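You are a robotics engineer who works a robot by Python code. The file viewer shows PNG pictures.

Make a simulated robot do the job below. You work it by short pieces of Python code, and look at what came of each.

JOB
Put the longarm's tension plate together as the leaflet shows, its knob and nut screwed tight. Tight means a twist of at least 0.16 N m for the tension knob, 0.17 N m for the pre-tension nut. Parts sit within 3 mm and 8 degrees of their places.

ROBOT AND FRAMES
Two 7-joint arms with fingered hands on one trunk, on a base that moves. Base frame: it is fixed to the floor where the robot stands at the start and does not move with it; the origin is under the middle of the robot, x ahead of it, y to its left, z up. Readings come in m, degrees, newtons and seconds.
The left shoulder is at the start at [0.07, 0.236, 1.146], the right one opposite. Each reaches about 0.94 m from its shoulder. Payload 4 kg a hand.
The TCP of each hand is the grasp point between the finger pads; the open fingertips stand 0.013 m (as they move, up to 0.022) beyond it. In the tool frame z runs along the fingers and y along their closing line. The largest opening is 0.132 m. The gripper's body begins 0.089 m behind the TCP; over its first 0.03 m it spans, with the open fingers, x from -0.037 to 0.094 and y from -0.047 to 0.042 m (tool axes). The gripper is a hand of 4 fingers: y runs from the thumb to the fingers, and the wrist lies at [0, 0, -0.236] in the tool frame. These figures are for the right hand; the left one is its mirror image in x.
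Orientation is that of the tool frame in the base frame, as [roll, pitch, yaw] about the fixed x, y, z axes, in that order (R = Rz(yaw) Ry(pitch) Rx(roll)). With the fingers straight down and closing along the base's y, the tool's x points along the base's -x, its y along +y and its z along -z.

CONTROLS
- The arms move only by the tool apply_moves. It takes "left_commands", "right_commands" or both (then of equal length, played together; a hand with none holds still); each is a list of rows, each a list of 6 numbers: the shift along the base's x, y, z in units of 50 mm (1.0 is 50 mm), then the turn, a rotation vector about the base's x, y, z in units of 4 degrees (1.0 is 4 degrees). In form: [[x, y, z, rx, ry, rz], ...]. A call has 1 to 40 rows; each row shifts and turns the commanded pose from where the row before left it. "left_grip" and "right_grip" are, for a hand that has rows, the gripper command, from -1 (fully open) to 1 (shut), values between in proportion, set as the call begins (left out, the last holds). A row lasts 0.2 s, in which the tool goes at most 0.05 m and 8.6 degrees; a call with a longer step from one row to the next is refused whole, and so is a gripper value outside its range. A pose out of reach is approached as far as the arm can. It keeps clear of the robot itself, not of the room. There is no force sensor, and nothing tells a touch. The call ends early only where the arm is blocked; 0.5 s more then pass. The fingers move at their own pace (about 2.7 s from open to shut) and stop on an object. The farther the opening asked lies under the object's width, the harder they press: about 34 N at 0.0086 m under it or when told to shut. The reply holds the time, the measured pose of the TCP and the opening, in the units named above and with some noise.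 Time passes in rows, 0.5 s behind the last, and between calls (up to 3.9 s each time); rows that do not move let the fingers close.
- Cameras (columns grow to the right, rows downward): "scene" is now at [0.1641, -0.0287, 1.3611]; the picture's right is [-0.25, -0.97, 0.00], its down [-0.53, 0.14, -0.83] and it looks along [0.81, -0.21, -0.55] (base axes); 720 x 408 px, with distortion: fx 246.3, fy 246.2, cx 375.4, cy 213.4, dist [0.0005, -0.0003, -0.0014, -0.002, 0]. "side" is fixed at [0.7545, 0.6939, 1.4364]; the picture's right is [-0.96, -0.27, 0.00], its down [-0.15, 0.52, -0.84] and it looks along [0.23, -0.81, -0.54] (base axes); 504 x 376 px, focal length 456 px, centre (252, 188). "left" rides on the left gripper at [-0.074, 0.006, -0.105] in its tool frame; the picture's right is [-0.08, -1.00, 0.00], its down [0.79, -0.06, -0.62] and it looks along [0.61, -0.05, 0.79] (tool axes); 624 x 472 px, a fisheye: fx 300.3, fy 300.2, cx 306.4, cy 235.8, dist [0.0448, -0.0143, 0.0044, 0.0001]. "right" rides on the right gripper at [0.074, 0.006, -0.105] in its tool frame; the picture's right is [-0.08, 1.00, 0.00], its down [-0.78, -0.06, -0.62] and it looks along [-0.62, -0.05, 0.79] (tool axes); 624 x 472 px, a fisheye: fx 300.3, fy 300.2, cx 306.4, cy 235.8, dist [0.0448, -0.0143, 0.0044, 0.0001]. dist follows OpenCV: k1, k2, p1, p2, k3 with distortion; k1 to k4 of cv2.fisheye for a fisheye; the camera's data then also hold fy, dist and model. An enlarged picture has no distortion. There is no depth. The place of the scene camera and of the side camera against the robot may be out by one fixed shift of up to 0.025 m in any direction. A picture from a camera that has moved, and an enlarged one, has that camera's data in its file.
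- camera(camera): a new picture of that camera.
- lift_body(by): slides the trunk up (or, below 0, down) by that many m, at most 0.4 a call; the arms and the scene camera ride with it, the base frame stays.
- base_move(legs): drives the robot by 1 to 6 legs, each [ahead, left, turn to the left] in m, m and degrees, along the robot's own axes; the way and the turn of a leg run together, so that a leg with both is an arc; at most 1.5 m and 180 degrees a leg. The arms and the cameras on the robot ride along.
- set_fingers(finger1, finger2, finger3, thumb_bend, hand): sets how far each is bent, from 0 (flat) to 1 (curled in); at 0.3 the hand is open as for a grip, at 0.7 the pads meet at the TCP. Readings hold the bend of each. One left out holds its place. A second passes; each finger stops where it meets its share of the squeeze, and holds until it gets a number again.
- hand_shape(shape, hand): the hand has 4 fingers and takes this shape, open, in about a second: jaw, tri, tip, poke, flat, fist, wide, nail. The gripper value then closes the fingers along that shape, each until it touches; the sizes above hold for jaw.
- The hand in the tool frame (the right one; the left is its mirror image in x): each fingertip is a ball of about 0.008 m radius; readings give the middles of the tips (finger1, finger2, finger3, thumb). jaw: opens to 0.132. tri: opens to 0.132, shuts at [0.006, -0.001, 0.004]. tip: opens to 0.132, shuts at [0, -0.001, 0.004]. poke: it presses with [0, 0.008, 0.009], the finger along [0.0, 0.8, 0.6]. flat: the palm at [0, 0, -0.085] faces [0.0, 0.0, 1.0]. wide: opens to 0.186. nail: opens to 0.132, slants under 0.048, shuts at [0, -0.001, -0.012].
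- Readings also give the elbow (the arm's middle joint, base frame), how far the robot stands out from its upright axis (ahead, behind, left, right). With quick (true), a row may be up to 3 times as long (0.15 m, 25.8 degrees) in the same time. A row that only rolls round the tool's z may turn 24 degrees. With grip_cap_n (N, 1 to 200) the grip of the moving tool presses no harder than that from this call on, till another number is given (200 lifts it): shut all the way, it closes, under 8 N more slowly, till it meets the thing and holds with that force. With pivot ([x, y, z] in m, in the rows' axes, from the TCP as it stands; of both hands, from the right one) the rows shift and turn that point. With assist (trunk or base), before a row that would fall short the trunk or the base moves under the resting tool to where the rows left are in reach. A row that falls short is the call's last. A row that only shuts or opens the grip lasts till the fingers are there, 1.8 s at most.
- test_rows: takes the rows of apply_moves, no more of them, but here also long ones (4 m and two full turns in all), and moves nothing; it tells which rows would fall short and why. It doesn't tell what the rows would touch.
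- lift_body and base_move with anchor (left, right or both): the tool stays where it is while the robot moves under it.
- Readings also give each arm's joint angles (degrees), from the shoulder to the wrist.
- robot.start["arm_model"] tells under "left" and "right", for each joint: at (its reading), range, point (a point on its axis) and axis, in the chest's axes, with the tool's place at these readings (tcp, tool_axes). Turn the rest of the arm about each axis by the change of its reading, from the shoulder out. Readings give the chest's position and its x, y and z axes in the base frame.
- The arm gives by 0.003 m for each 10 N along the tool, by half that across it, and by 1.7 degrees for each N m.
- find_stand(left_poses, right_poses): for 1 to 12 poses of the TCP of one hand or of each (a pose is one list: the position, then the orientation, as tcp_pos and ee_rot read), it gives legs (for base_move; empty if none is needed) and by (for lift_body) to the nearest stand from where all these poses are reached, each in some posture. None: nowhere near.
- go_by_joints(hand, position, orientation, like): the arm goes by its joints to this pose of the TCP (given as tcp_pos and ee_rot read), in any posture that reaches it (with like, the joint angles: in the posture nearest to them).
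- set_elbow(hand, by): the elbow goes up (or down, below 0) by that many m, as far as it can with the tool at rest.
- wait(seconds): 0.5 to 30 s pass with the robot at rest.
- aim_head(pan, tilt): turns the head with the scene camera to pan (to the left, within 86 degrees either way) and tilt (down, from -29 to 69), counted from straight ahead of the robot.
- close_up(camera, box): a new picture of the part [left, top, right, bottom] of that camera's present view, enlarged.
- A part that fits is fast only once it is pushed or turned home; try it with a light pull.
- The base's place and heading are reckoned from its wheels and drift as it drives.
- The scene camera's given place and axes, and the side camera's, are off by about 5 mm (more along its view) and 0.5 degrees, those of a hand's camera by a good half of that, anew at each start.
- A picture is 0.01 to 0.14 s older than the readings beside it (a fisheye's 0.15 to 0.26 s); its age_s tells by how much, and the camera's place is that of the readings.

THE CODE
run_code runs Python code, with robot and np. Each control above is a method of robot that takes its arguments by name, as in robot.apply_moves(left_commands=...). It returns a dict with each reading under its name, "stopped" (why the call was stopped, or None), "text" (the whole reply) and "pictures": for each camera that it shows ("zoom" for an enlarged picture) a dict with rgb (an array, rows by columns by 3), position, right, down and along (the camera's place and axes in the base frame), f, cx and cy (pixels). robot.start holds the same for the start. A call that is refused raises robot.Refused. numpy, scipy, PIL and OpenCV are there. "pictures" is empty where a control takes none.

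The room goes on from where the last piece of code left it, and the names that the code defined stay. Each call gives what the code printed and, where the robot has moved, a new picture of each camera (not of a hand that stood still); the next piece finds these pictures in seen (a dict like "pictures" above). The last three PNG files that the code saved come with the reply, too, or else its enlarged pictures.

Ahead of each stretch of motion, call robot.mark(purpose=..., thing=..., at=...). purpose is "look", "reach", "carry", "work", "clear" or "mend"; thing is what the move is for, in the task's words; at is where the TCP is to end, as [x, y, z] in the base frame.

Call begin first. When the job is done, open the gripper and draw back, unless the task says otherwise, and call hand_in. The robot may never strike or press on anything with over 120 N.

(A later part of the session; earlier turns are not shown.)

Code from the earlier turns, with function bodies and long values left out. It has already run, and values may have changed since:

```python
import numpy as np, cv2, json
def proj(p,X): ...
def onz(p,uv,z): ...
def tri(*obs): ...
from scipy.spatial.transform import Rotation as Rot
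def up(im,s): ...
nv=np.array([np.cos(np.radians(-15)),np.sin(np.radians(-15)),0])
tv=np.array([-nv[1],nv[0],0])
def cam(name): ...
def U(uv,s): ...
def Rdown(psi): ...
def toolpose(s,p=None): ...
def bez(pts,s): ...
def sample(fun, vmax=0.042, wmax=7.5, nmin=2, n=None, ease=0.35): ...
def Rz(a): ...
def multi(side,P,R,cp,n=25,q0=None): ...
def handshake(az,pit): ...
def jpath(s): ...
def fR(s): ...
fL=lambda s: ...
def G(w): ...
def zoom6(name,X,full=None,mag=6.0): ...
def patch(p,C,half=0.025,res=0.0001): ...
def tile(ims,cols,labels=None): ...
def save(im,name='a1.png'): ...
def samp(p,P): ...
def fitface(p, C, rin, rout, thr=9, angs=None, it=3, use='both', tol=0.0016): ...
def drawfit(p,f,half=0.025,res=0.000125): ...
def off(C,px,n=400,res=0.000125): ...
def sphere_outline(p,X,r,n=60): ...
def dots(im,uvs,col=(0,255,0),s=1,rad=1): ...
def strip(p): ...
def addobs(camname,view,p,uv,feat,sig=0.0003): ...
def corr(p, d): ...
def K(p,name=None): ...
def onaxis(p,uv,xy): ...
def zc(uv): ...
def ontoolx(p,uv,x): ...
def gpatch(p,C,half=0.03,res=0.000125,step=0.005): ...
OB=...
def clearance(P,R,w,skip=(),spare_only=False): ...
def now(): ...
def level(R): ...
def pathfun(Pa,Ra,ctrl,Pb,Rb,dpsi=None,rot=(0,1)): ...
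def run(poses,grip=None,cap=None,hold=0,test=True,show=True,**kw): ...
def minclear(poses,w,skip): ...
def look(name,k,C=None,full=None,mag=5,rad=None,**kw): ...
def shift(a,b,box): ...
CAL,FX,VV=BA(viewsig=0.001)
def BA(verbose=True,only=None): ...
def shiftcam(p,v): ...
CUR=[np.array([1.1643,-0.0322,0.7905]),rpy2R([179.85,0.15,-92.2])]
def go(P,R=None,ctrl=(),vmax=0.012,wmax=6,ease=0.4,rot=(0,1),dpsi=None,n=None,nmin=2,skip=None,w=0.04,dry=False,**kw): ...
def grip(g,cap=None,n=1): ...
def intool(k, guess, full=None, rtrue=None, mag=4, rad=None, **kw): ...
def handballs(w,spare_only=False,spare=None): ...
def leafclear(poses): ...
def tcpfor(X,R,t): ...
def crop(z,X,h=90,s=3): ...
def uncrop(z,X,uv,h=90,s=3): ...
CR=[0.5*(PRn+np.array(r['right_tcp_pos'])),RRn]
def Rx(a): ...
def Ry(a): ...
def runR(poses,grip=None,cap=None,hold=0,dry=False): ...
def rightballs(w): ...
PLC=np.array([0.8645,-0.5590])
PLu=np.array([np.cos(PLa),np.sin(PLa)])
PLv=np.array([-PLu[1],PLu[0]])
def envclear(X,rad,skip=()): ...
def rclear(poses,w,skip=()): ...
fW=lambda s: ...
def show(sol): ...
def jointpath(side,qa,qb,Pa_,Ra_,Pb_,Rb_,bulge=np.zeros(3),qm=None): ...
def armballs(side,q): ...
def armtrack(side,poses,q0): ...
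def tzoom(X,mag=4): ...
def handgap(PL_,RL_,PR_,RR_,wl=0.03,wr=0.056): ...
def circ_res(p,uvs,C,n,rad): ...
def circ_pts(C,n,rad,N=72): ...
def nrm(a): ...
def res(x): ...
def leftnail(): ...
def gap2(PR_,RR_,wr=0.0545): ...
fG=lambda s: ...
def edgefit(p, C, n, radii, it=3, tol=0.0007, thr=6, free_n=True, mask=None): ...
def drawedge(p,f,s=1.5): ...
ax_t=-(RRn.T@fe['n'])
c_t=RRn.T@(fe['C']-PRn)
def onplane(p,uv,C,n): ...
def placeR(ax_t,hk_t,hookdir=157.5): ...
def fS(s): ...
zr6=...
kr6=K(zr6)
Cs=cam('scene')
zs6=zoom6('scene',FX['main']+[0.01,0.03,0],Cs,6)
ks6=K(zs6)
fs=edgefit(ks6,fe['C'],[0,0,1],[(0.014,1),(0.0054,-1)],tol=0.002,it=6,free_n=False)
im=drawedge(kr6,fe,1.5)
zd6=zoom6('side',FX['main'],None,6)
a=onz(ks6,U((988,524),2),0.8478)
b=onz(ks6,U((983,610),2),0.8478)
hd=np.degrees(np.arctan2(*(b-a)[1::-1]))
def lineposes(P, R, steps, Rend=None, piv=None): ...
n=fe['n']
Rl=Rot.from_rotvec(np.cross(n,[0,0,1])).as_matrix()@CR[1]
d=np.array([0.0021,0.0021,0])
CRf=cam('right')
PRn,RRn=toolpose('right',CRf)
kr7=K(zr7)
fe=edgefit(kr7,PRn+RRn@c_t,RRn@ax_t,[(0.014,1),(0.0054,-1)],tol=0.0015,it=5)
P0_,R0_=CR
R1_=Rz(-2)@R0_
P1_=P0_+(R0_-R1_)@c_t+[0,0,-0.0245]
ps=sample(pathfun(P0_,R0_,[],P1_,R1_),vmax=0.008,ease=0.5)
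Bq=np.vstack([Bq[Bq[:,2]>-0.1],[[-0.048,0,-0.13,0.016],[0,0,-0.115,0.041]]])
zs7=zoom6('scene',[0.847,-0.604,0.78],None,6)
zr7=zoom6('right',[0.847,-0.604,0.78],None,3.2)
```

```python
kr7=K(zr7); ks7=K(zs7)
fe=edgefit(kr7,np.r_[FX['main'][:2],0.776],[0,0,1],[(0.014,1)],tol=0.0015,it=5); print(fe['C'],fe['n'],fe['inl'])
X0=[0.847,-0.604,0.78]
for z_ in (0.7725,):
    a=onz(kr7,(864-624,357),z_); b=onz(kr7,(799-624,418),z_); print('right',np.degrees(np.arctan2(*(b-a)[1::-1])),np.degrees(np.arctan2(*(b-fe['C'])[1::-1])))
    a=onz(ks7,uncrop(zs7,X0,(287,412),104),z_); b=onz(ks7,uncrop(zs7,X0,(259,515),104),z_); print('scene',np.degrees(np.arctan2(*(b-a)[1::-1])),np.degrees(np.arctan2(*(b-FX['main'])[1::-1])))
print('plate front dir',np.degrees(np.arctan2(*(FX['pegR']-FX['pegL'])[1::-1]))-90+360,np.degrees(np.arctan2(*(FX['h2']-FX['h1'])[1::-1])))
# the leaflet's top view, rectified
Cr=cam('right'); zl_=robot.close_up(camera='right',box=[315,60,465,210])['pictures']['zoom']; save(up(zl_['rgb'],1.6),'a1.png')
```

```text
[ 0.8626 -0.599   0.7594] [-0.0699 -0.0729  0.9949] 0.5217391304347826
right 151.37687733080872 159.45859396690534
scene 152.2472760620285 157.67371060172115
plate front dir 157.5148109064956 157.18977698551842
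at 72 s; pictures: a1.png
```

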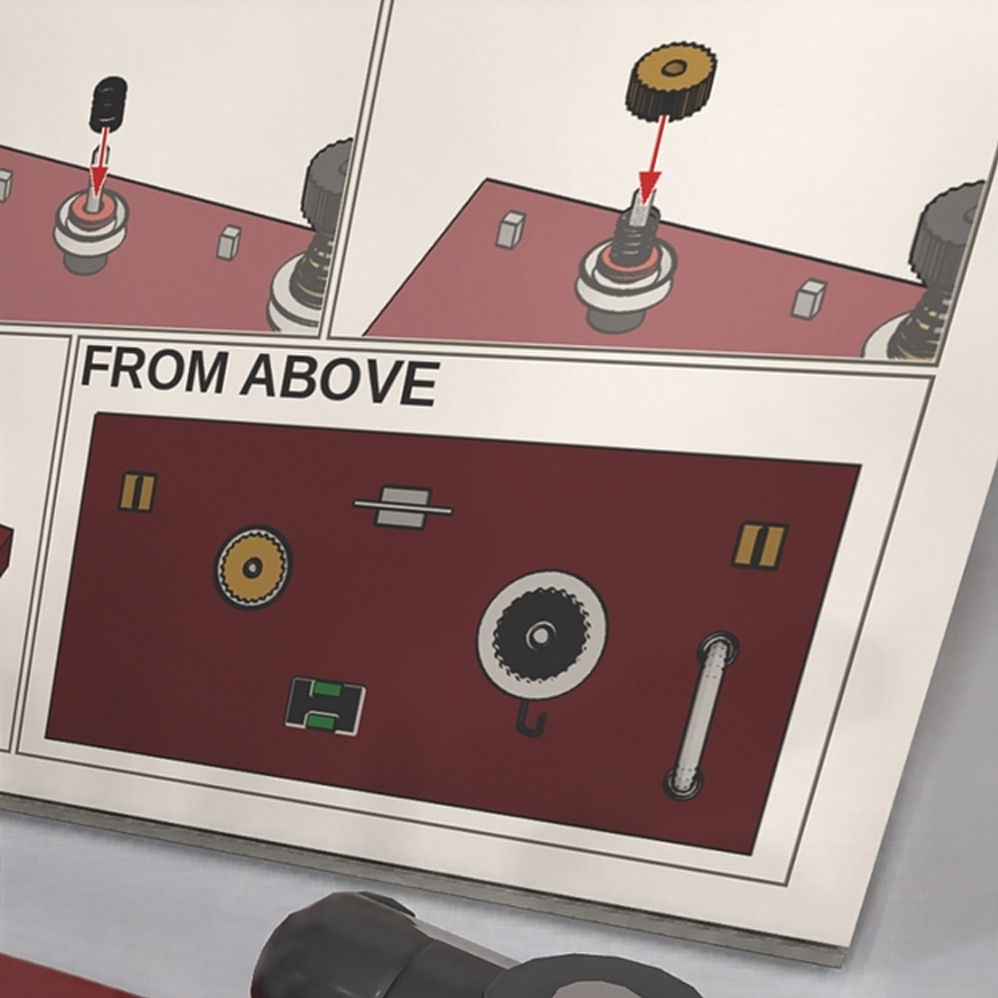

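```python
M=cv2.getPerspectiveTransform(np.float32([[96,413],[861,465],[752,855],[46,739]]),np.float32([[50,50],[1130,50],[1130,570],[50,570]]))
imr=cv2.warpPerspective(up(zl_['rgb'],1.6),M,(1180,620),flags=cv2.INTER_CUBIC); save(imr,'a1.png')
A_=tri((kr7,(864-624,357)),(ks7,uncrop(zs7,X0,(287,412),104))); B_=tri((kr7,(797-624,421)),(ks7,uncrop(zs7,X0,(258,519),104))); print(A_,B_)
fs=edgefit(ks7,np.r_[FX['main'][:2],0.776],[0,0,1],[(0.014,1)],tol=0.001,it=4,free_n=False); print(fs)
save(tile([gpatch(kr7,[0.835,-0.599,0.7725],0.03),gpatch(ks7,[0.835,-0.599,0.7725],0.03)],2),'a2.png')
```

```text
(array([ 0.833 , -0.5965,  0.7822]), [0.0001, 0.0001]) (array([ 0.8201, -0.5897,  0.7821]), [0.0003, 0.0003])
{'C': array([ 0.8476, -0.604 ,  0.7782]), 'n': array([0., 0., 1.]), 'inl': 0.2571428571428571, 'N': 35, 'radii': [(0.014, 1)]}
at 72 s; pictures: a1.png, a2.png
```

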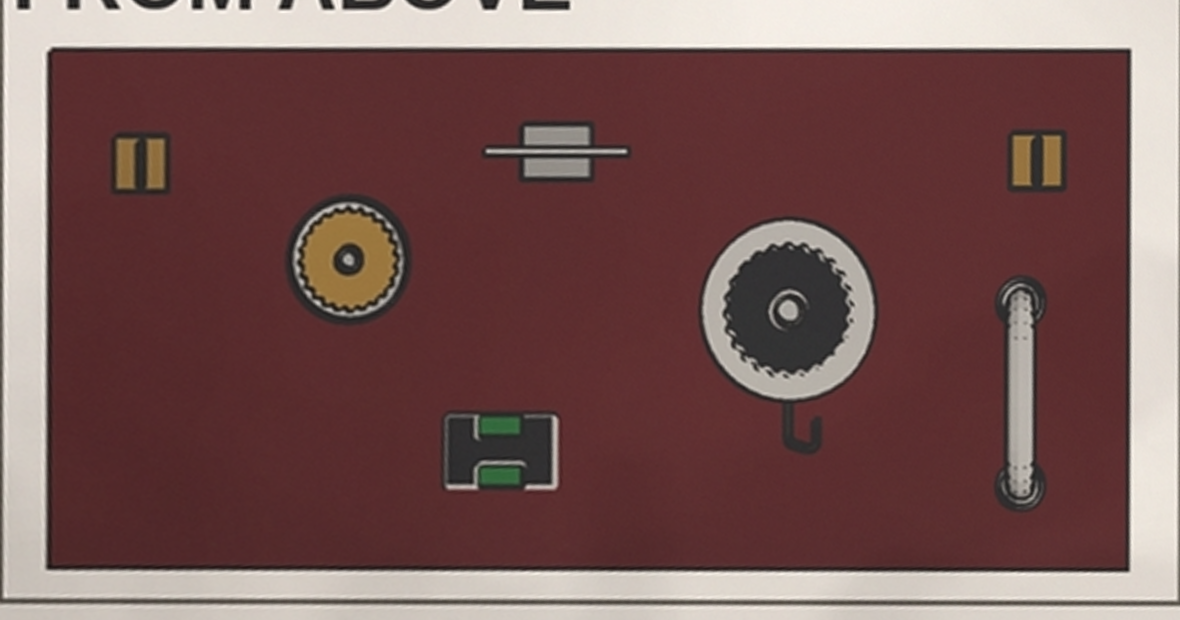

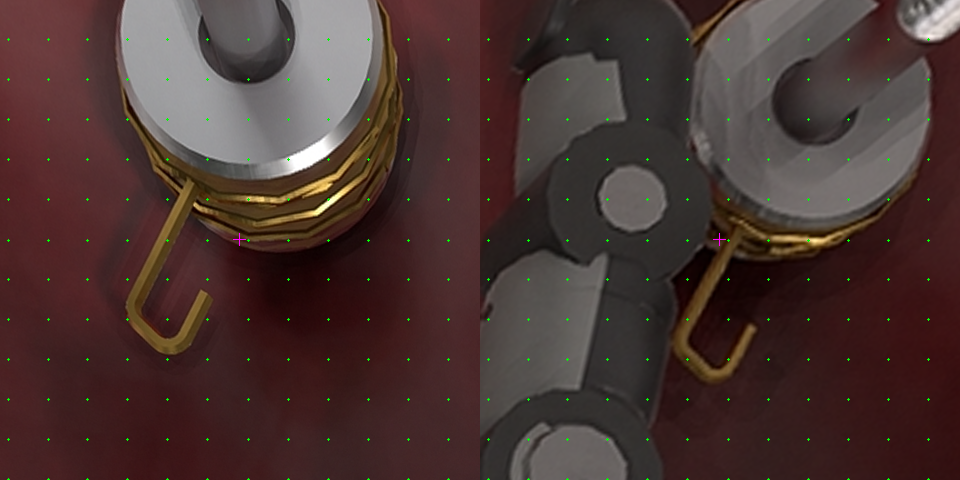

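```python
Cr=cam('right'); zr8_=zoom6('right',[0.847,-0.604,0.775],Cr,4); kr8=K(zr8_)
fe=edgefit(kr8,np.r_[FX['main'][:2],0.7855],[0,0,1],[(0.014,1)],tol=0.0015,it=5); print(fe['C'],fe['n'],fe['inl'])
im=drawedge(kr8,fe); dots(im,[proj(kr8,X) for X in circ_pts(np.r_[FX['main'][:2],0.762],np.array([0,0,1.]),0.015,40)],s=1.5,col=(255,0,255)); save(im,'a1.png')
zd=zoom6('side',[0.847,-0.604,0.775],None,6); save(crop(zd,[0.847,-0.604,0.775],100,4),'a2.png')
```

```text
[ 0.8489 -0.6036  0.7848] [-0.0355 -0.0025  0.9994] 0.9506172839506173
at 72 s; pictures: a1.png, a2.png
```

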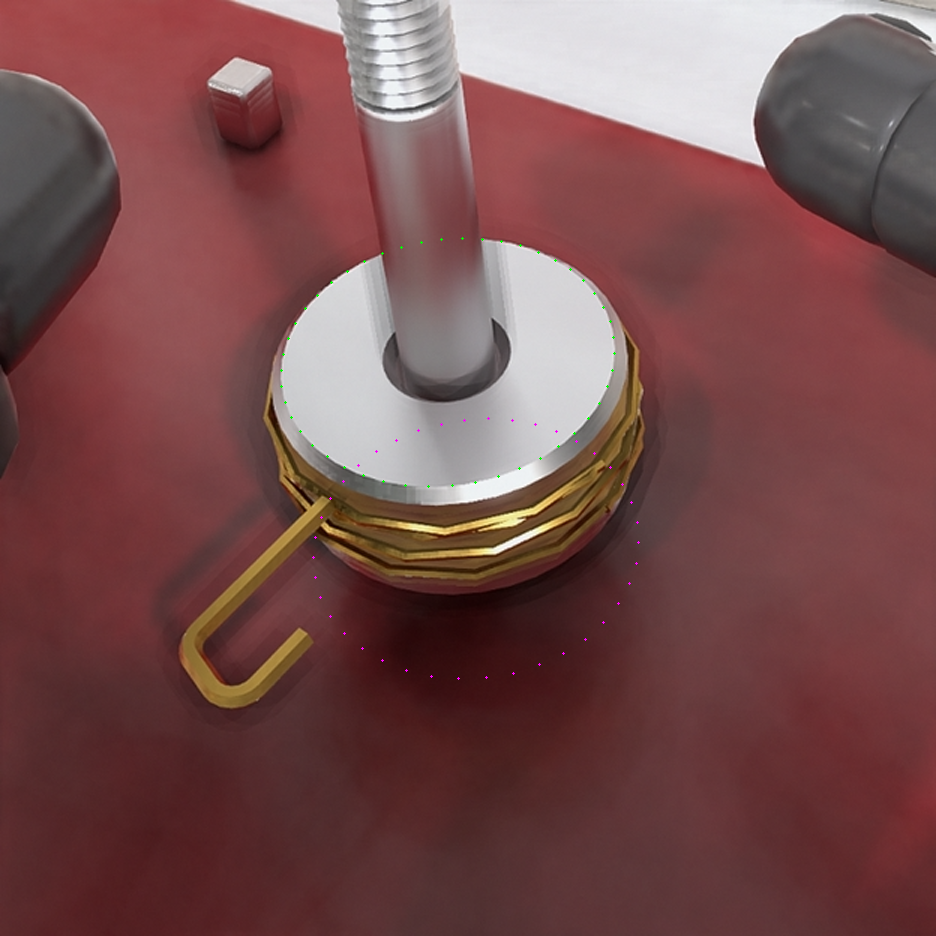

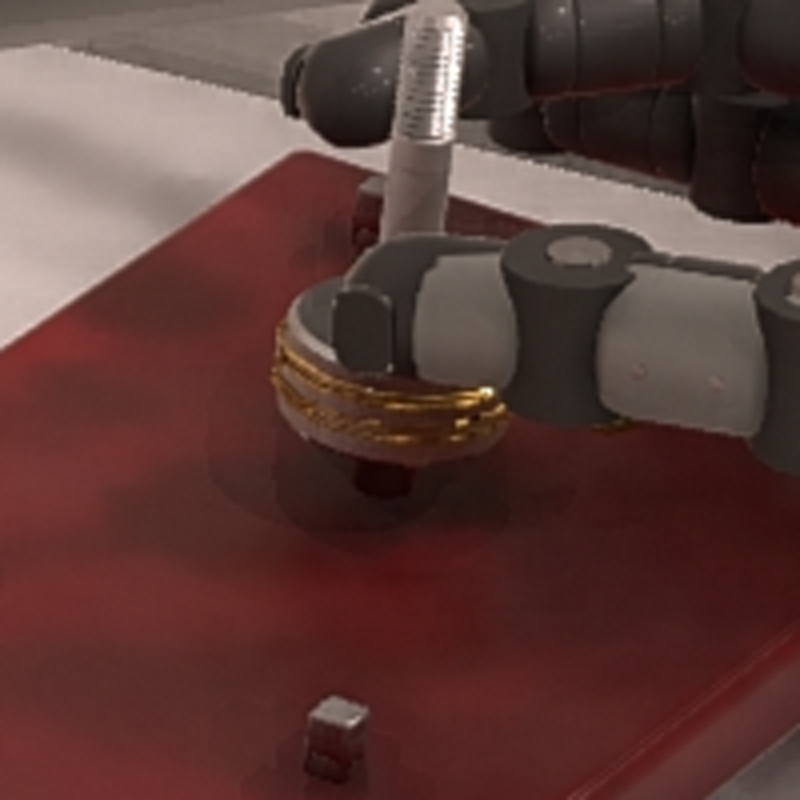

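```python
RO=handshake(13,0); PO=np.r_[FX['main'][:2],0.86]-0.185*RO[:,2]
rvv=Rot.from_matrix(RO@CR[1].T).as_rotvec(); Pa_,Ra_=CR
fO=lambda s:(bez([Pa_,Pa_+[-0.03,-0.005,0.03],PO+[0.05,0.012,-0.02],PO],s),Rot.from_rotvec(rvv*s).as_matrix()@Ra_)
ps=sample(fO,vmax=0.035,ease=0.35); print(rclear(ps[2:],0.1,['main']),rclear(ps[-1:],0.115))
robot.mark(purpose='clear',thing='check spring',at=PO.tolist())
r=runR(ps,grip=G(0.112))
Cr=cam('right'); zr8_=zoom6('right',[0.847,-0.604,0.785],Cr,6); kr8=K(zr8_)
im=up(zr8_['rgb'],1.6); dots(im,[proj(kr8,X) for X in circ_pts(np.r_[FX['main'][:2],0.762],np.array([0,0,1.]),0.015,40)],s=1.6,col=(255,0,255)); save(im,'a1.png')
zd=zoom6('side',[0.847,-0.604,0.775],None,6); save(crop(zd,[0.847,-0.604,0.775],100,4),'a2.png')
```

```text
(-0.0105, 'bench') (0.0147, 'bench')
rows 8 t 73.6 stopped None P [ 0.6671 -0.6469  0.86  ] [0.6665, -0.6488, 0.8602] err mm [-0.07 -1.16  0.04] rot err [-0.1   0.29  0.  ] w 0.1104 tips [[0.0229, 0.1026, -0.0109], [-0.0006, 0.0645, 0.0052], [-0.0234, 0.1019, -0.0105], [0.0001, -0.0654, 0.0032]] q [-65.4, -6.4, 44.1, 136.4, -54.6, 36.7, 102.1]
at 74 s; pictures: scene, right, side, a1.png, a2.png
```

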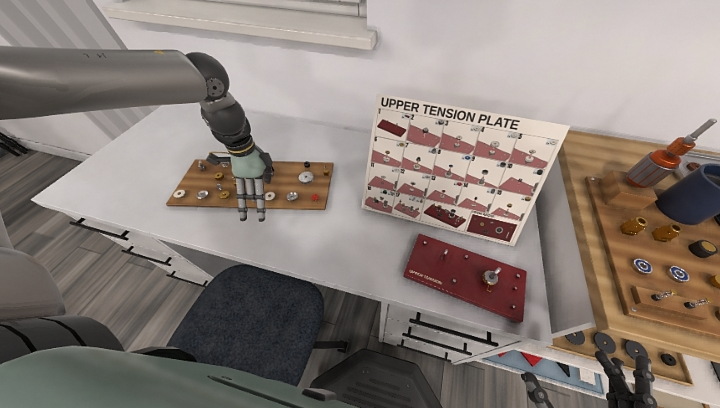

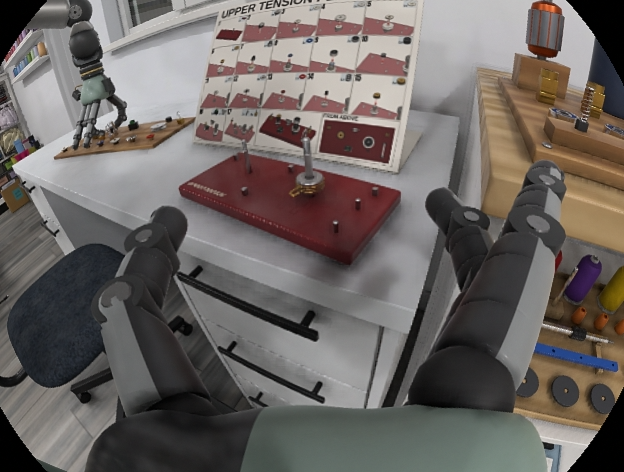

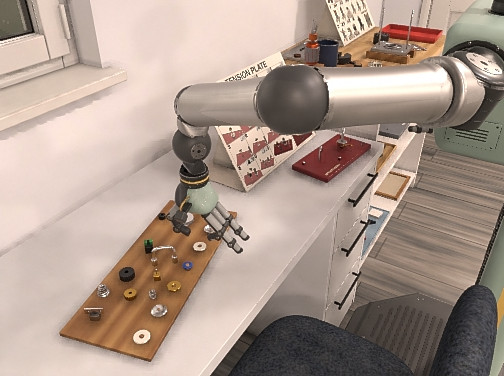

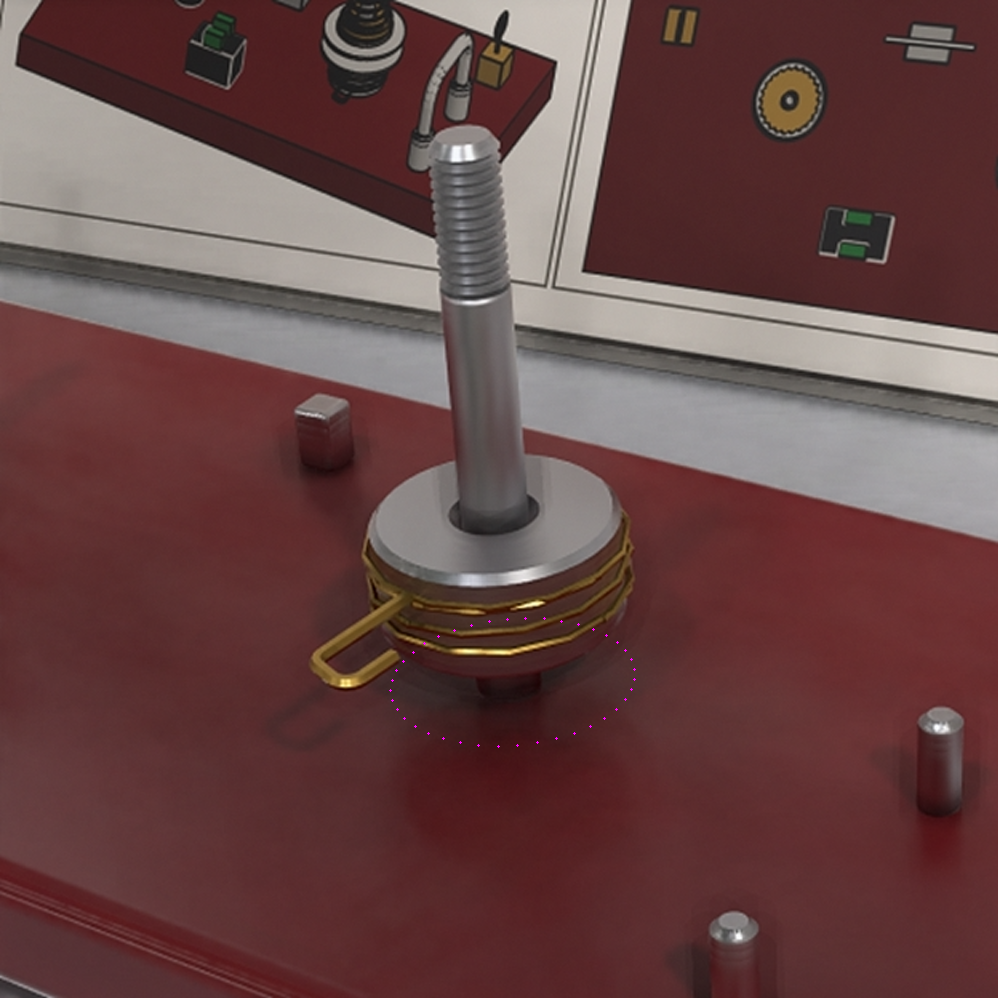

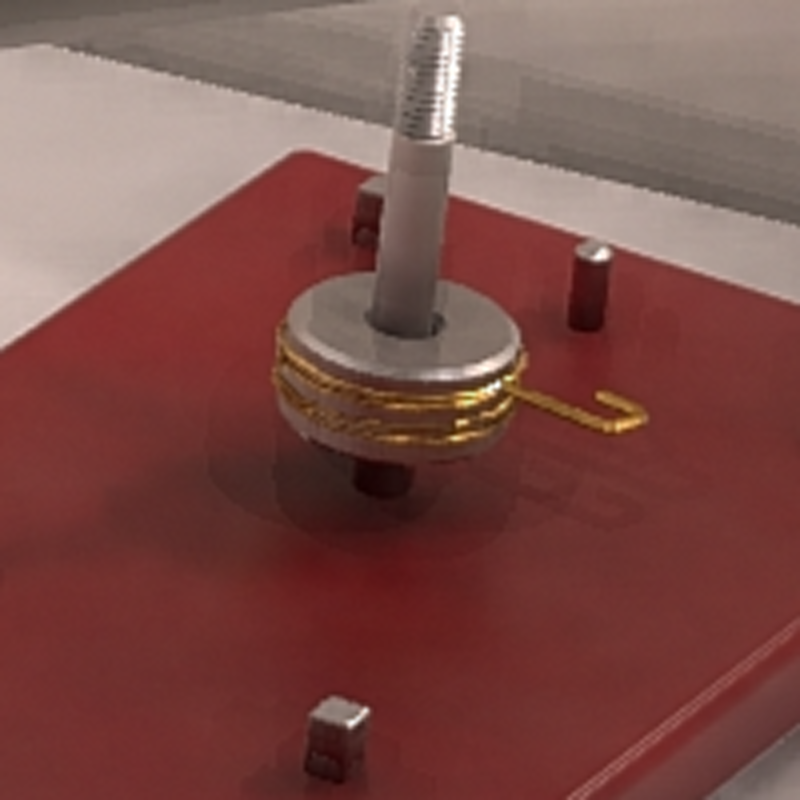

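```python
def envclear(X,rad,skip=()):
    best=(1,None)
    for k,cs in OB.items():
        if k in skip: continue
        for x,y,r_,zt in cs:
            d=(np.hypot(np.maximum(np.hypot(X[:,0]-x,X[:,1]-y)-r_,0),np.maximum(X[:,2]-zt,0))-rad).min()
            if d<best[0]: best=(round(float(d),4),k)
    u=(X[:,:2]-PLC)@PLu; v=(X[:,:2]-PLC)@PLv
    d=(np.sqrt(np.maximum(abs(u)-0.068,0)**2+np.maximum(abs(v)-0.137,0)**2+np.maximum(X[:,2]-0.762,0)**2)-rad).min()
    if d<best[0] and 'plate' not in skip: best=(round(float(d),4),'plate')
    d=(np.hypot(np.maximum(0.868-X@nv,0),np.maximum(X[:,2]-0.742,0))-rad).min()
    if d<best[0] and 'desk' not in skip: best=(round(float(d),4),'desk')
    d=(np.sqrt(np.maximum(0.892-X@nv,0)**2+np.maximum(X@tv+0.522,0)**2+np.maximum(X[:,2]-0.872,0)**2)-rad).min()
    if d<best[0]: best=(round(float(d),4),'bench')
    return best
SHAPE={'left':'nail'}
def lballs(w,hold=None):
    # w = gap between the balls
    out=[]
    def seg(a,b,r): 
        for s in np.linspace(0,1,7): out.append([*(np.array(a)+(np.array(b)-np.array(a))*s),r])
    st=[(0.103,-0.0128,0.088,-0.031),(0.093,-0.004,0.083,-0.025),(0.079,0.0036,0.076,-0.019) if SHAPE['left']=='tip' else (0.087,0.0,0.08,-0.022)]
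    for y,z,yd,zd in (st[:1] if hold is False else st):
        for x in (-0.023,0.023): seg([x,0.031,-0.092],[x,yd,zd],0.0105); seg([x,yd,zd],[x,y,z],0.0085)
    y=w/2+0.007
    if SHAPE['left']=='nail':
        seg([0,y,-0.0100],[0,y+0.023,-0.014],0.0095); seg([0,y+0.023,-0.014],[0,y*0.5+0.045,-0.046],0.0105)
        seg([0,-y-0.003,-0.0115],[0,-y-0.024,-0.021],0.0105); seg([0,-y-0.024,-0.021],[0,-y*0.5-0.05,-0.052],0.012)
    else:
        seg([0,y,0.0055],[0,y+0.017,-0.0115],0.009); seg([0,y+0.017,-0.0115],[0,y*0.6+0.034,-0.045],0.0105)
        seg([0,-y-0.003,0.004],[0,-y-0.013,-0.017],0.0098); seg([0,-y-0.013,-0.017],[0,-y*0.6-0.037,-0.046],0.0115)
    return np.array(out+[[-0.08,0.005,-0.11,0.022],[0.048,0,-0.13,0.016],[0,0,-0.135,0.045]])
def densify(poses,k=3):
    out=[]
    for a,b in zip(poses[:-1],poses[1:]):
        rv=Rot.from_matrix(b[1]@a[1].T).as_rotvec()
        for s in np.arange(1,k+1)/k: out.append((a[0]+(b[0]-a[0])*s,Rot.from_rotvec(rv*s).as_matrix()@a[1]))
    return out
def minclear(poses,w,skip,hold=None):
    B=lballs(w,hold); c=min((envclear(P+B[:,:3]@R.T,B[:,3],skip) for P,R in densify(poses)),key=lambda c:c[0])
    l=leafclear(poses); c=min(c,(l,'leaflet'),key=lambda c:c[0])
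    g=min(handgap(P,R,CR[0],CR[1],wr=0.11) for P,R in poses)
    return min(c,(g,'right hand'),key=lambda c:c[0])
def carryctrl(Pa,Pb,zc=0.875):
    # arch between board and plate, bulging toward the robot to pass the leaflet
    Pa=np.array(Pa,float); Pb=np.array(Pb,float); m=0.5*(Pa+Pb); m=m-0.035*nv; m[2]=zc+0.02
    return [np.r_[Pa[:2],zc+0.02],m,np.r_[Pb[:2],zc+0.02],np.r_[Pb[:2],max(Pb[2]+0.02,zc-0.01)]]
Rp=Rdown(200); Ph=tcpfor(np.r_[FX['main'][:2],0.845],Rp,[0,-0.0013,0])
robot.mark(purpose='reach',thing='check spring (press it home)',at=[*Ph[:2],0.785])
r=go(Ph,Rp,carryctrl(CUR[0],Ph),vmax=0.048,wmax=8,ease=0.34,skip=[],w=0.044,grip=G(0.009))
Cr=cam('right'); z=zoom6('right',FX['main']+[0,0,0.008],Cr,6); save(up(z['rgb'],1.6),'a1.png')
z=zoom6('left',FX['main']+[0,0,0.008],None,3.5); save(up(z['rgb'],1.5),'a2.png'); print(r['left_fingertips'])
```

```text
clear (0.0266, 'main')
rows 18 t 78.4 stopped None P [ 0.8468 -0.6026  0.8451] err mm [-0.22  0.29  0.12] rpy [ 179.97    0.14 -159.77] w 0.0088 tips [0.0006, 0.0125, -0.0109] [0.0004, -0.0142, -0.0111] q [112.7, -17.9, -111.1, 86.4, -62.9, 23.0, -39.5]
[[-0.0233, 0.1015, -0.0095], [0.0006, 0.0125, -0.0109], [0.0232, 0.1025, -0.0128], [0.0004, -0.0142, -0.0111]]
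at 78 s; pictures: scene, right, left, side, a1.png, a2.png
```

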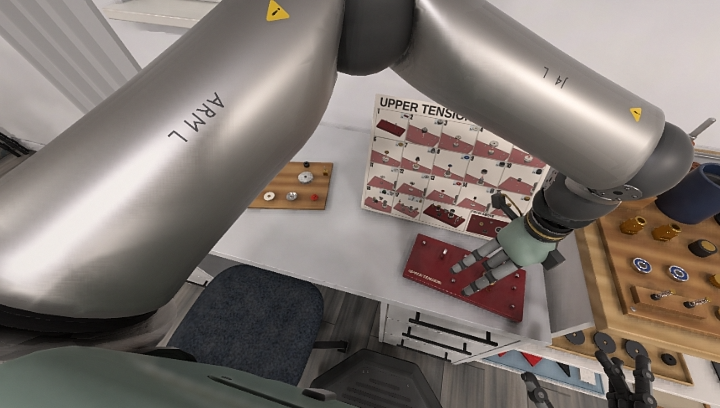

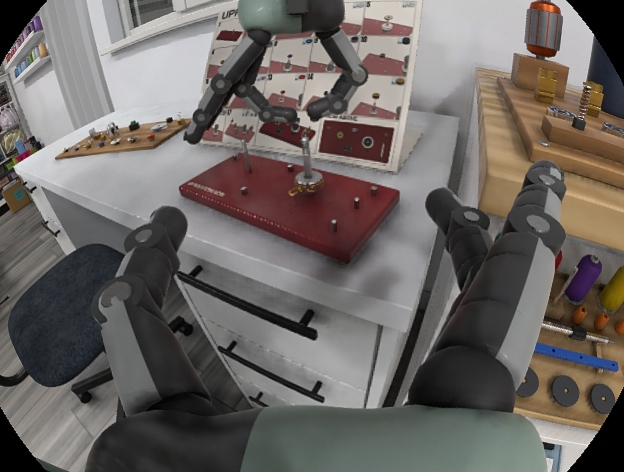

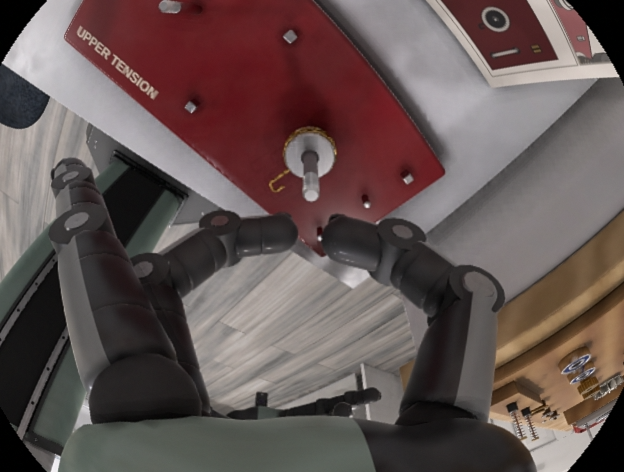

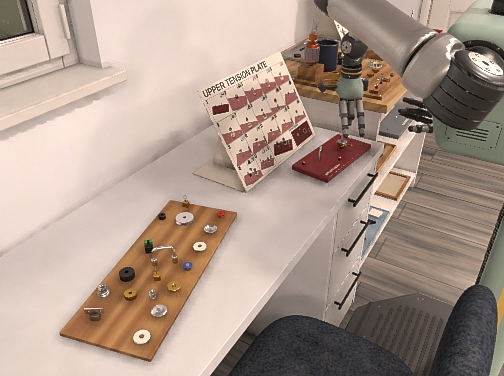

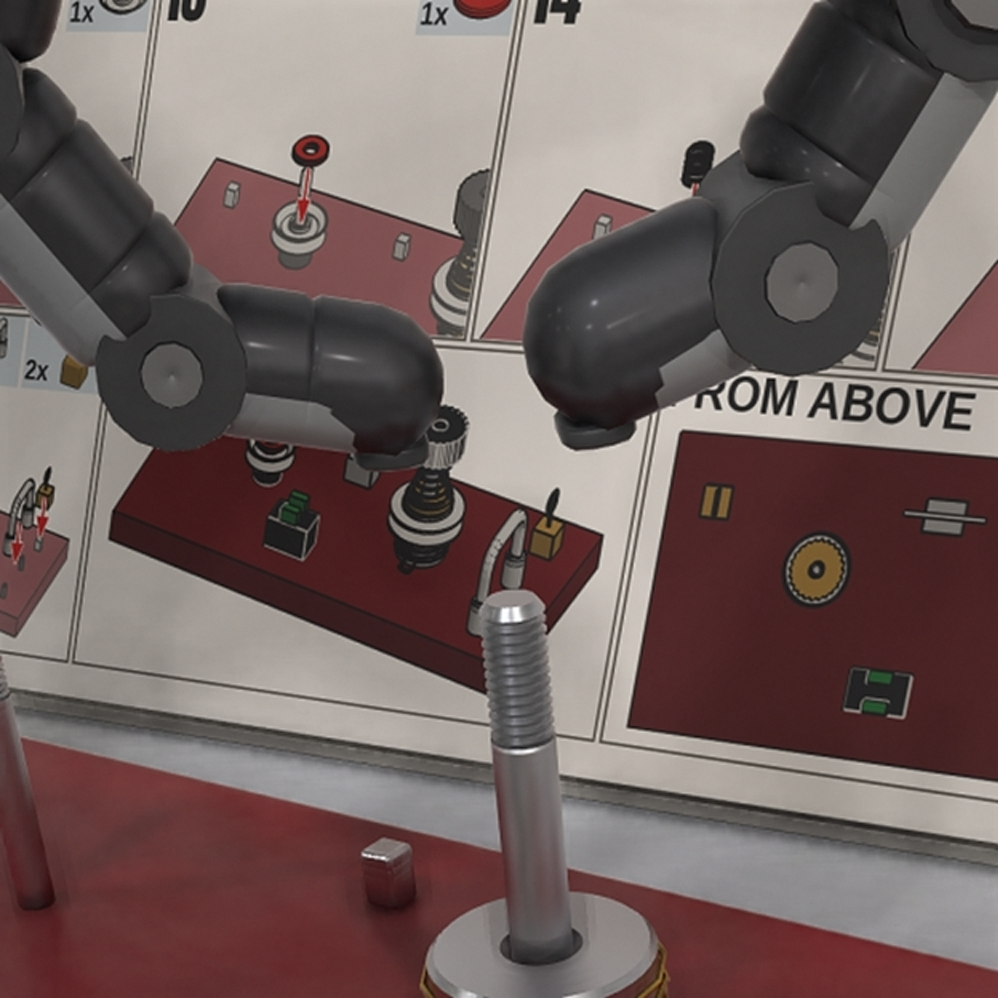

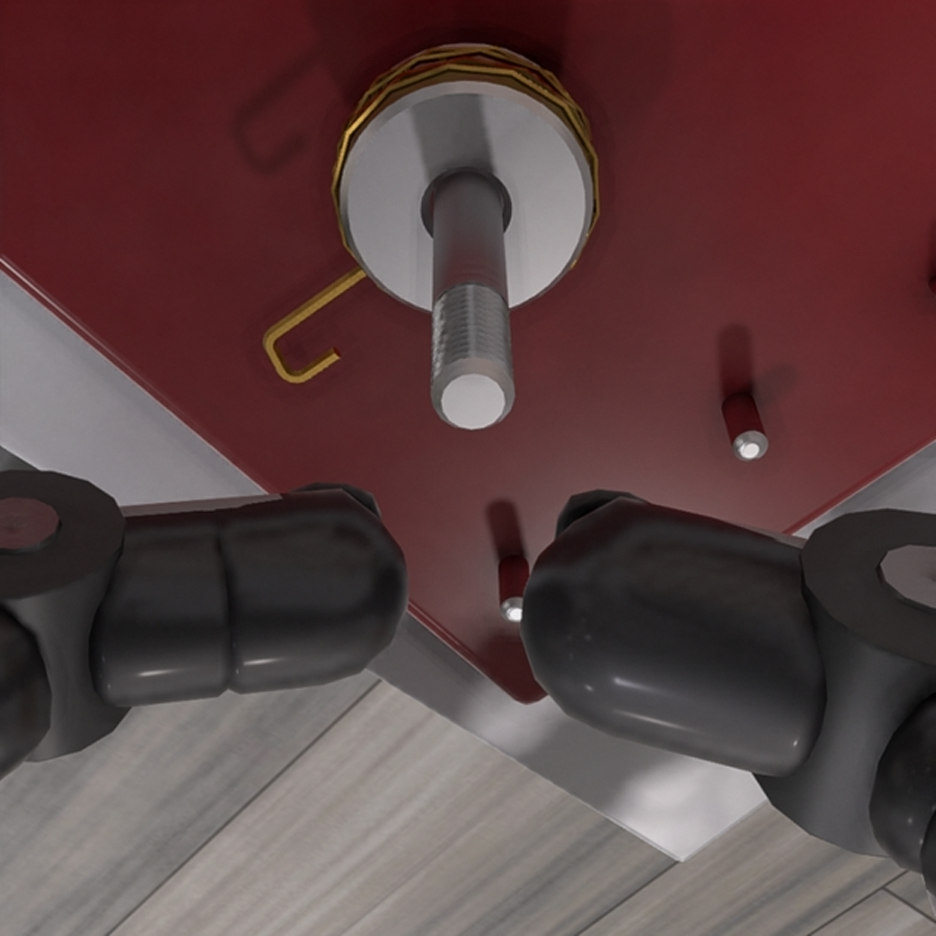

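```python
CLf=cam('left'); zl=zoom6('left',FX['main']+[0,0,0.008],CLf,3.5); kl=K(zl); Pt,Rt=toolpose('left',CLf)
fs=edgefit(kl,FX['main'],[0,0,1],[(0.003,1)],tol=0.001,it=4,free_n=False); print('stud top by size',Rt.T@(fs['C']-Pt),fs['inl'],'by height',Rt.T@(onz(kl,U((473,401),1.5),0.830)-Pt))
addobs('left','L10',zl,U((473,401),1.5),'main',0.00015); addobs('left','L10',zl,U((750,450),1.5),'h1',0.0002); addobs('left','L10',zl,U((514,613),1.5),'h2',0.0003)
fch=edgefit(kl,np.r_[FX['main'][:2],0.785],[0,0,1],[(0.014,1)],tol=0.0015,it=5,free_n=False); print(fch['C'],fch['inl'])
a=onz(kl,U((360,275),1.5),0.7815); b=onz(kl,U((270,337),1.5),0.7815); print('hook',np.degrees(np.arctan2(*(b-a)[1::-1])))
P1=CUR[0]+CUR[1]@np.array([0,-0.0011,0]); 
robot.mark(purpose='work',thing='check spring (press it home)',at=[*P1[:2],0.775])
ps=[(CUR[0],CUR[1])]+[(np.r_[P1[:2],z_],CUR[1]) for z_ in (0.842,0.836,0.826,0.813,0.801,0.792,0.787)]
piv=np.array([0,-0.0024,0])
for z_,a_ in ((0.784,0),(0.781,0.5),(0.778,2.5),(0.7755,5.3)):
    R_=Rz(a_)@CUR[1]; ps.append((np.r_[P1[:2],z_]+(CUR[1]-R_)@piv,R_))
r=run(ps,grip=G(0.0122)); CUR[0],CUR[1]=ps[-1]
Cr=cam('right'); z=zoom6('right',[0.847,-0.604,0.78],Cr,6); k_=K(z); im=up(z['rgb'],1.6)
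dots(im,[proj(k_,X) for X in circ_pts(np.r_[FX['main'][:2],0.762],np.array([0,0,1.]),0.015,40)],s=1.6,col=(255,0,255)); save(im,'a1.png')
z=zoom6('left',[0.847,-0.604,0.78],None,3); save(up(z['rgb'],1.5),'a2.png'); print(r['left_fingertips'],r['left_tcp_pos'])
```

```text
stud top by size [-0.0018 -0.0014  0.0151] 1.0 by height [-0.002  -0.0013  0.0151]
[ 0.8487 -0.6032  0.785 ] 0.8674698795180723
hook 150.69583655242573
rows 11 t 80.9 stopped None P [ 0.8467 -0.6036  0.7765] err mm [-0.48  0.37  0.96] rpy [-179.55   -0.01 -154.6 ] w 0.0124 tips [-0.0001, 0.0144, -0.012] [0.0005, -0.0158, -0.0127] q [104.5, -19.9, -116.1, 83.3, -60.1, 16.6, -35.6]
[[-0.0233, 0.1015, -0.0095], [-0.0001, 0.0144, -0.012], [0.0232, 0.1025, -0.0128], [0.0005, -0.0158, -0.0127]] [0.8478, -0.6047, 0.7757]
at 81 s; pictures: scene, left, side, a1.png, a2.png
```

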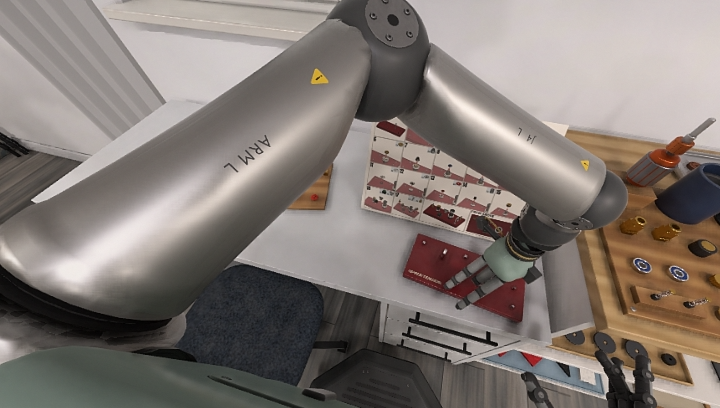

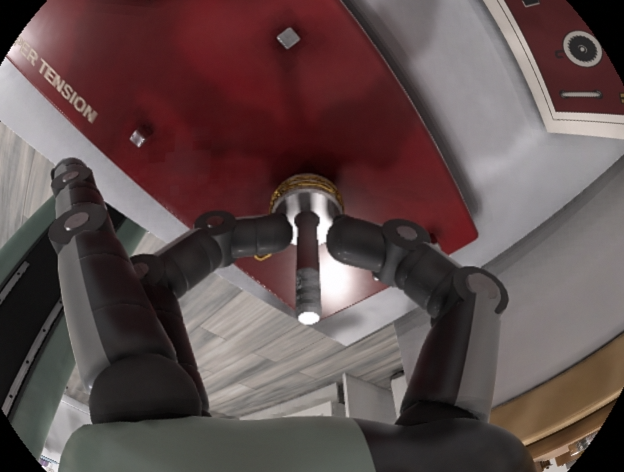

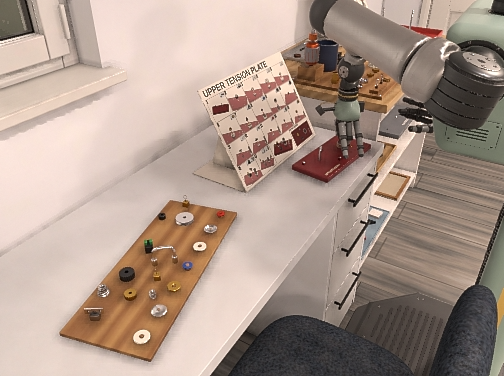

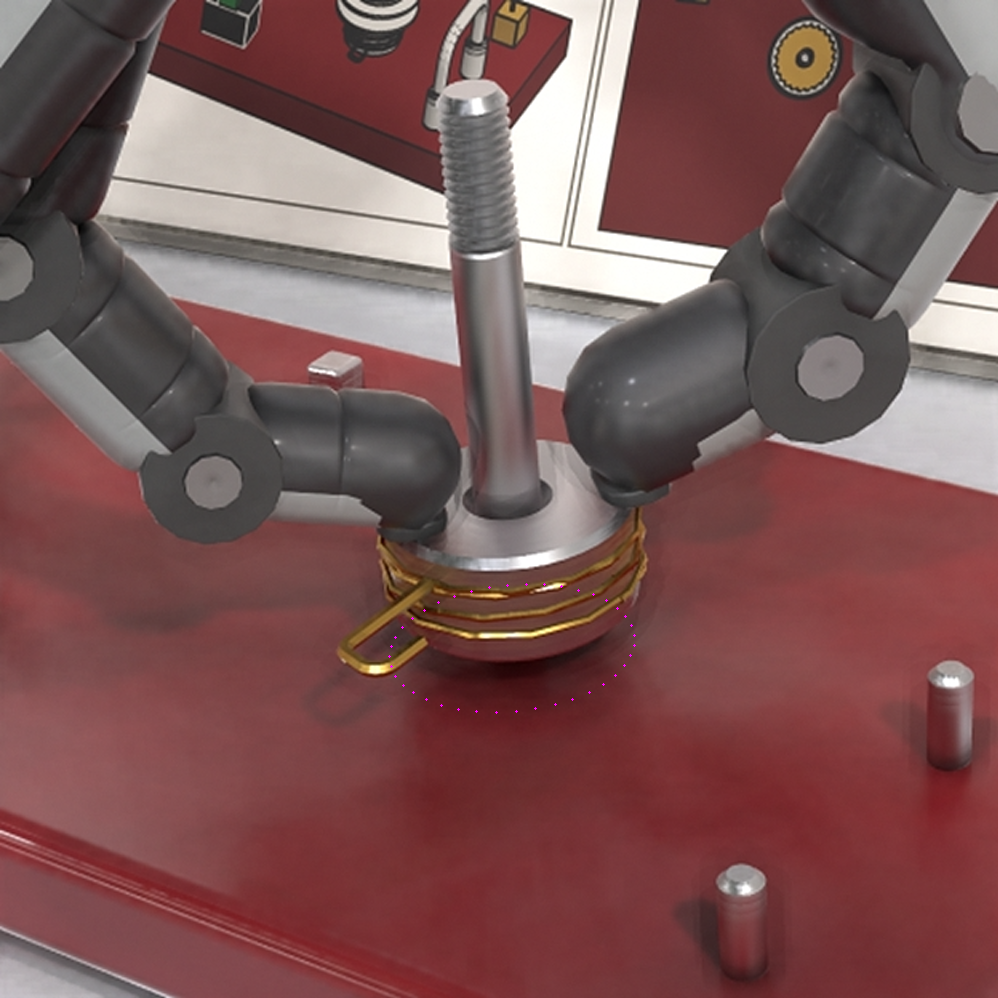

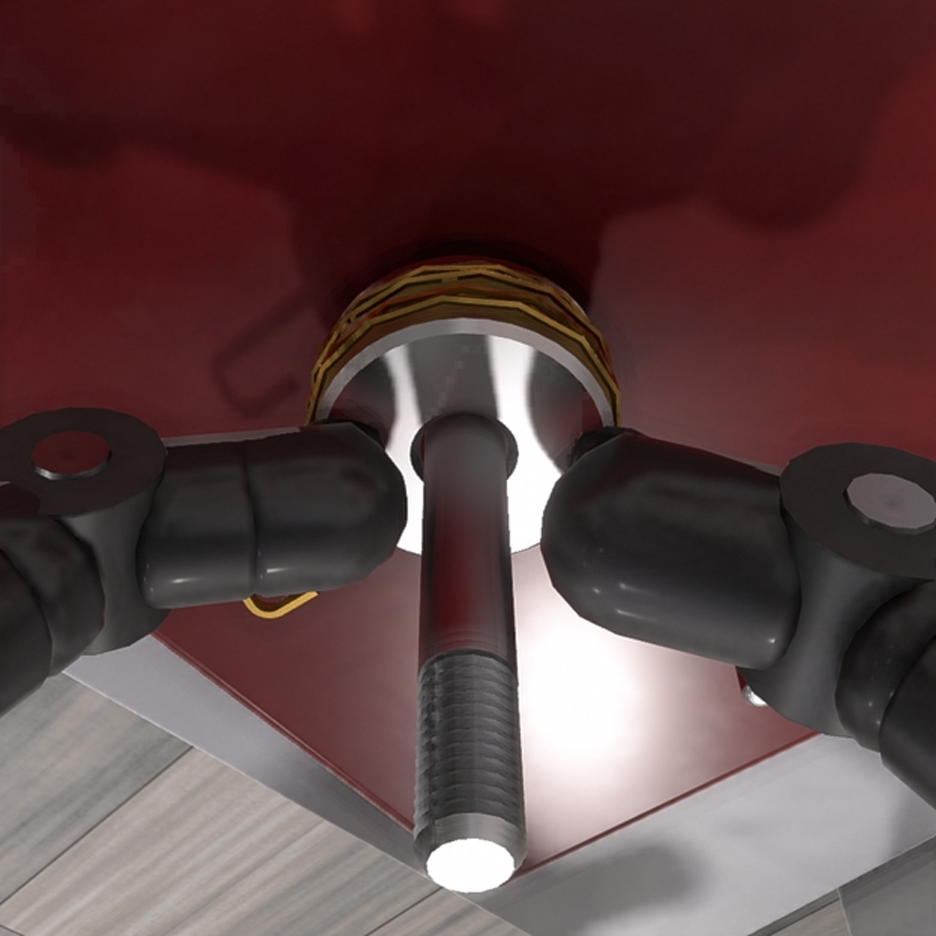

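```python
zt_=onaxis(k_,U((507,497),1.6),FX['main']); print('top',zt_)
a=onz(k_,U((432,585),1.6),zt_[0]-0.003); b=onz(k_,U((345,650),1.6),zt_[0]-0.003); print('hook',np.degrees(np.arctan2(*(b-a)[1::-1])),np.degrees(np.arctan2(*(b-FX['main'])[1::-1])))
ps=[(CUR[0],CUR[1])]+[(CUR[0]+[0,0,-d],CUR[1]) for d in (0.002,0.004,0.006,0.0075,0.009)]
r=run(ps); CUR[0],CUR[1]=ps[-1]
def seatview(stud,zc,name='a1.png',rad=0.015,zs=(0.762,),mag=6,s=1.6):
    z=zoom6('right',[*FX[stud][:2],zc],None,mag); k_=K(z); im=up(z['rgb'],s)
    for z_ in zs: dots(im,[proj(k_,X) for X in circ_pts(np.r_[FX[stud][:2],z_],np.array([0,0,1.]),rad,40)],s=s,col=(255,0,255))
    dots(im,[proj(k_,FX[stud])],s=s,col=(255,0,255),rad=2)
    save(im,name); return k_
k_=seatview('main',0.78); print(r['left_fingertips'],r['left_tcp_pos'])
```

```text
top (np.float64(0.7822000853015041), np.float64(0.0010727467383827337))
hook 156.95294509518087 160.41550204260147
rows 5 t 82.2 stopped None P [ 0.8468 -0.6041  0.7685] err mm [-0.34 -0.15  1.97] rpy [-179.6    -0.02 -154.61] w 0.0134 tips [0.0001, 0.0137, -0.0121] [0.0002, -0.0152, -0.0132] q [103.7, -20.3, -116.7, 82.6, -59.8, 16.2, -35.9]
[[-0.0233, 0.1015, -0.0095], [0.0001, 0.0137, -0.0121], [0.0232, 0.1025, -0.0128], [0.0002, -0.0152, -0.0132]] [0.8475, -0.6047, 0.7699]
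at 82 s; pictures: scene, left, side, a1.png
```

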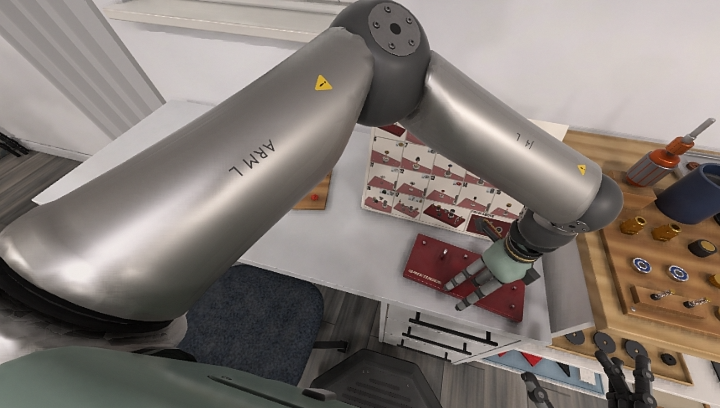

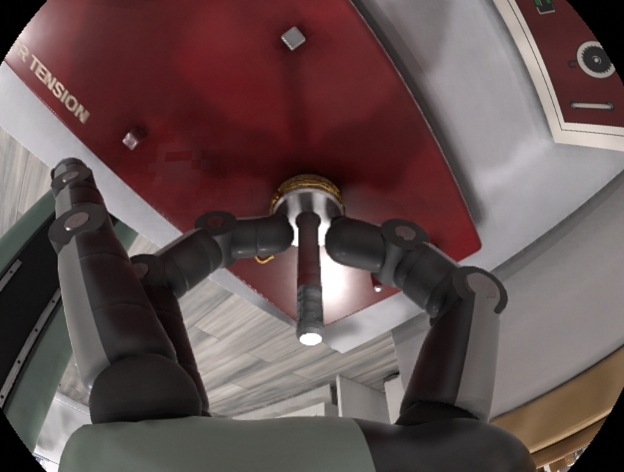

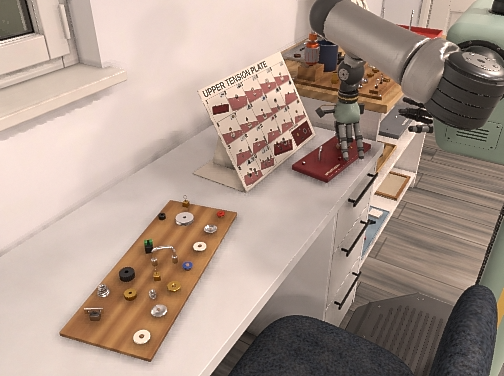

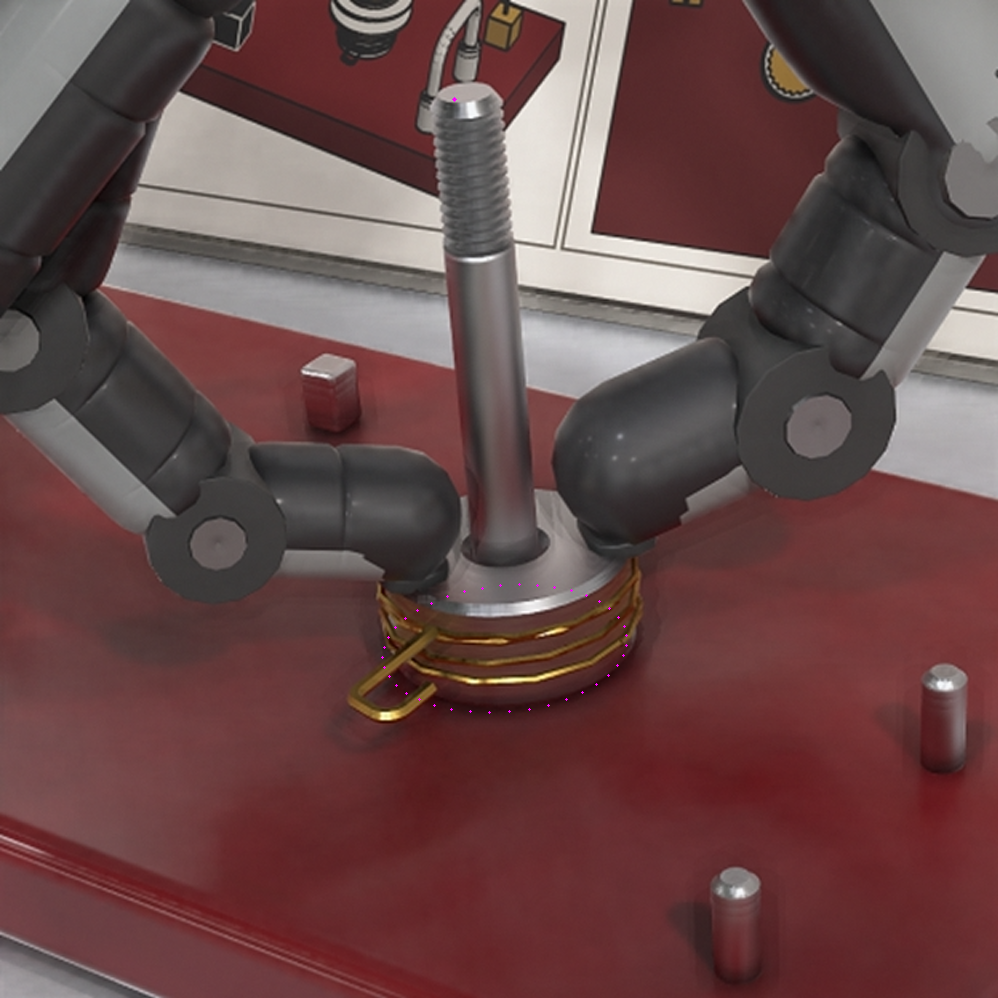

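```python
a=onz(k_,U((436,633),1.6),0.773); b=onz(k_,U((354,700),1.6),0.773); print('hook',np.degrees(np.arctan2(*(b-a)[1::-1])))
ps=[(CUR[0],CUR[1])]+[(CUR[0]+[0,0,-d],CUR[1]) for d in (0.002,0.0035,0.0035,0.001,-0.005,-0.012,-0.022)]
r=run(ps); CUR[0],CUR[1]=ps[-1]
k_=seatview('main',0.78,zs=(0.762,0.776))
Cs=cam('scene'); zl=zoom6('left',[0.84,-0.6,0.773],None,3.5); save(gpatch(K(zl),[0.838,-0.6,0.773],0.035),'a2.png')
```

```text
hook 158.86365165418647
rows 7 t 84.1 stopped None P [ 0.8479 -0.6056  0.7884] err mm [ 0.74 -1.61 -0.14] rpy [-179.71   -0.1  -154.62] w 0.0125 tips [0.0004, 0.0134, -0.0109] [0.0004, -0.0158, -0.0122] q [103.6, -18.9, -112.5, 82.9, -64.3, 15.6, -37.4]
at 84 s; pictures: scene, right, left, side, a1.png, a2.png
```

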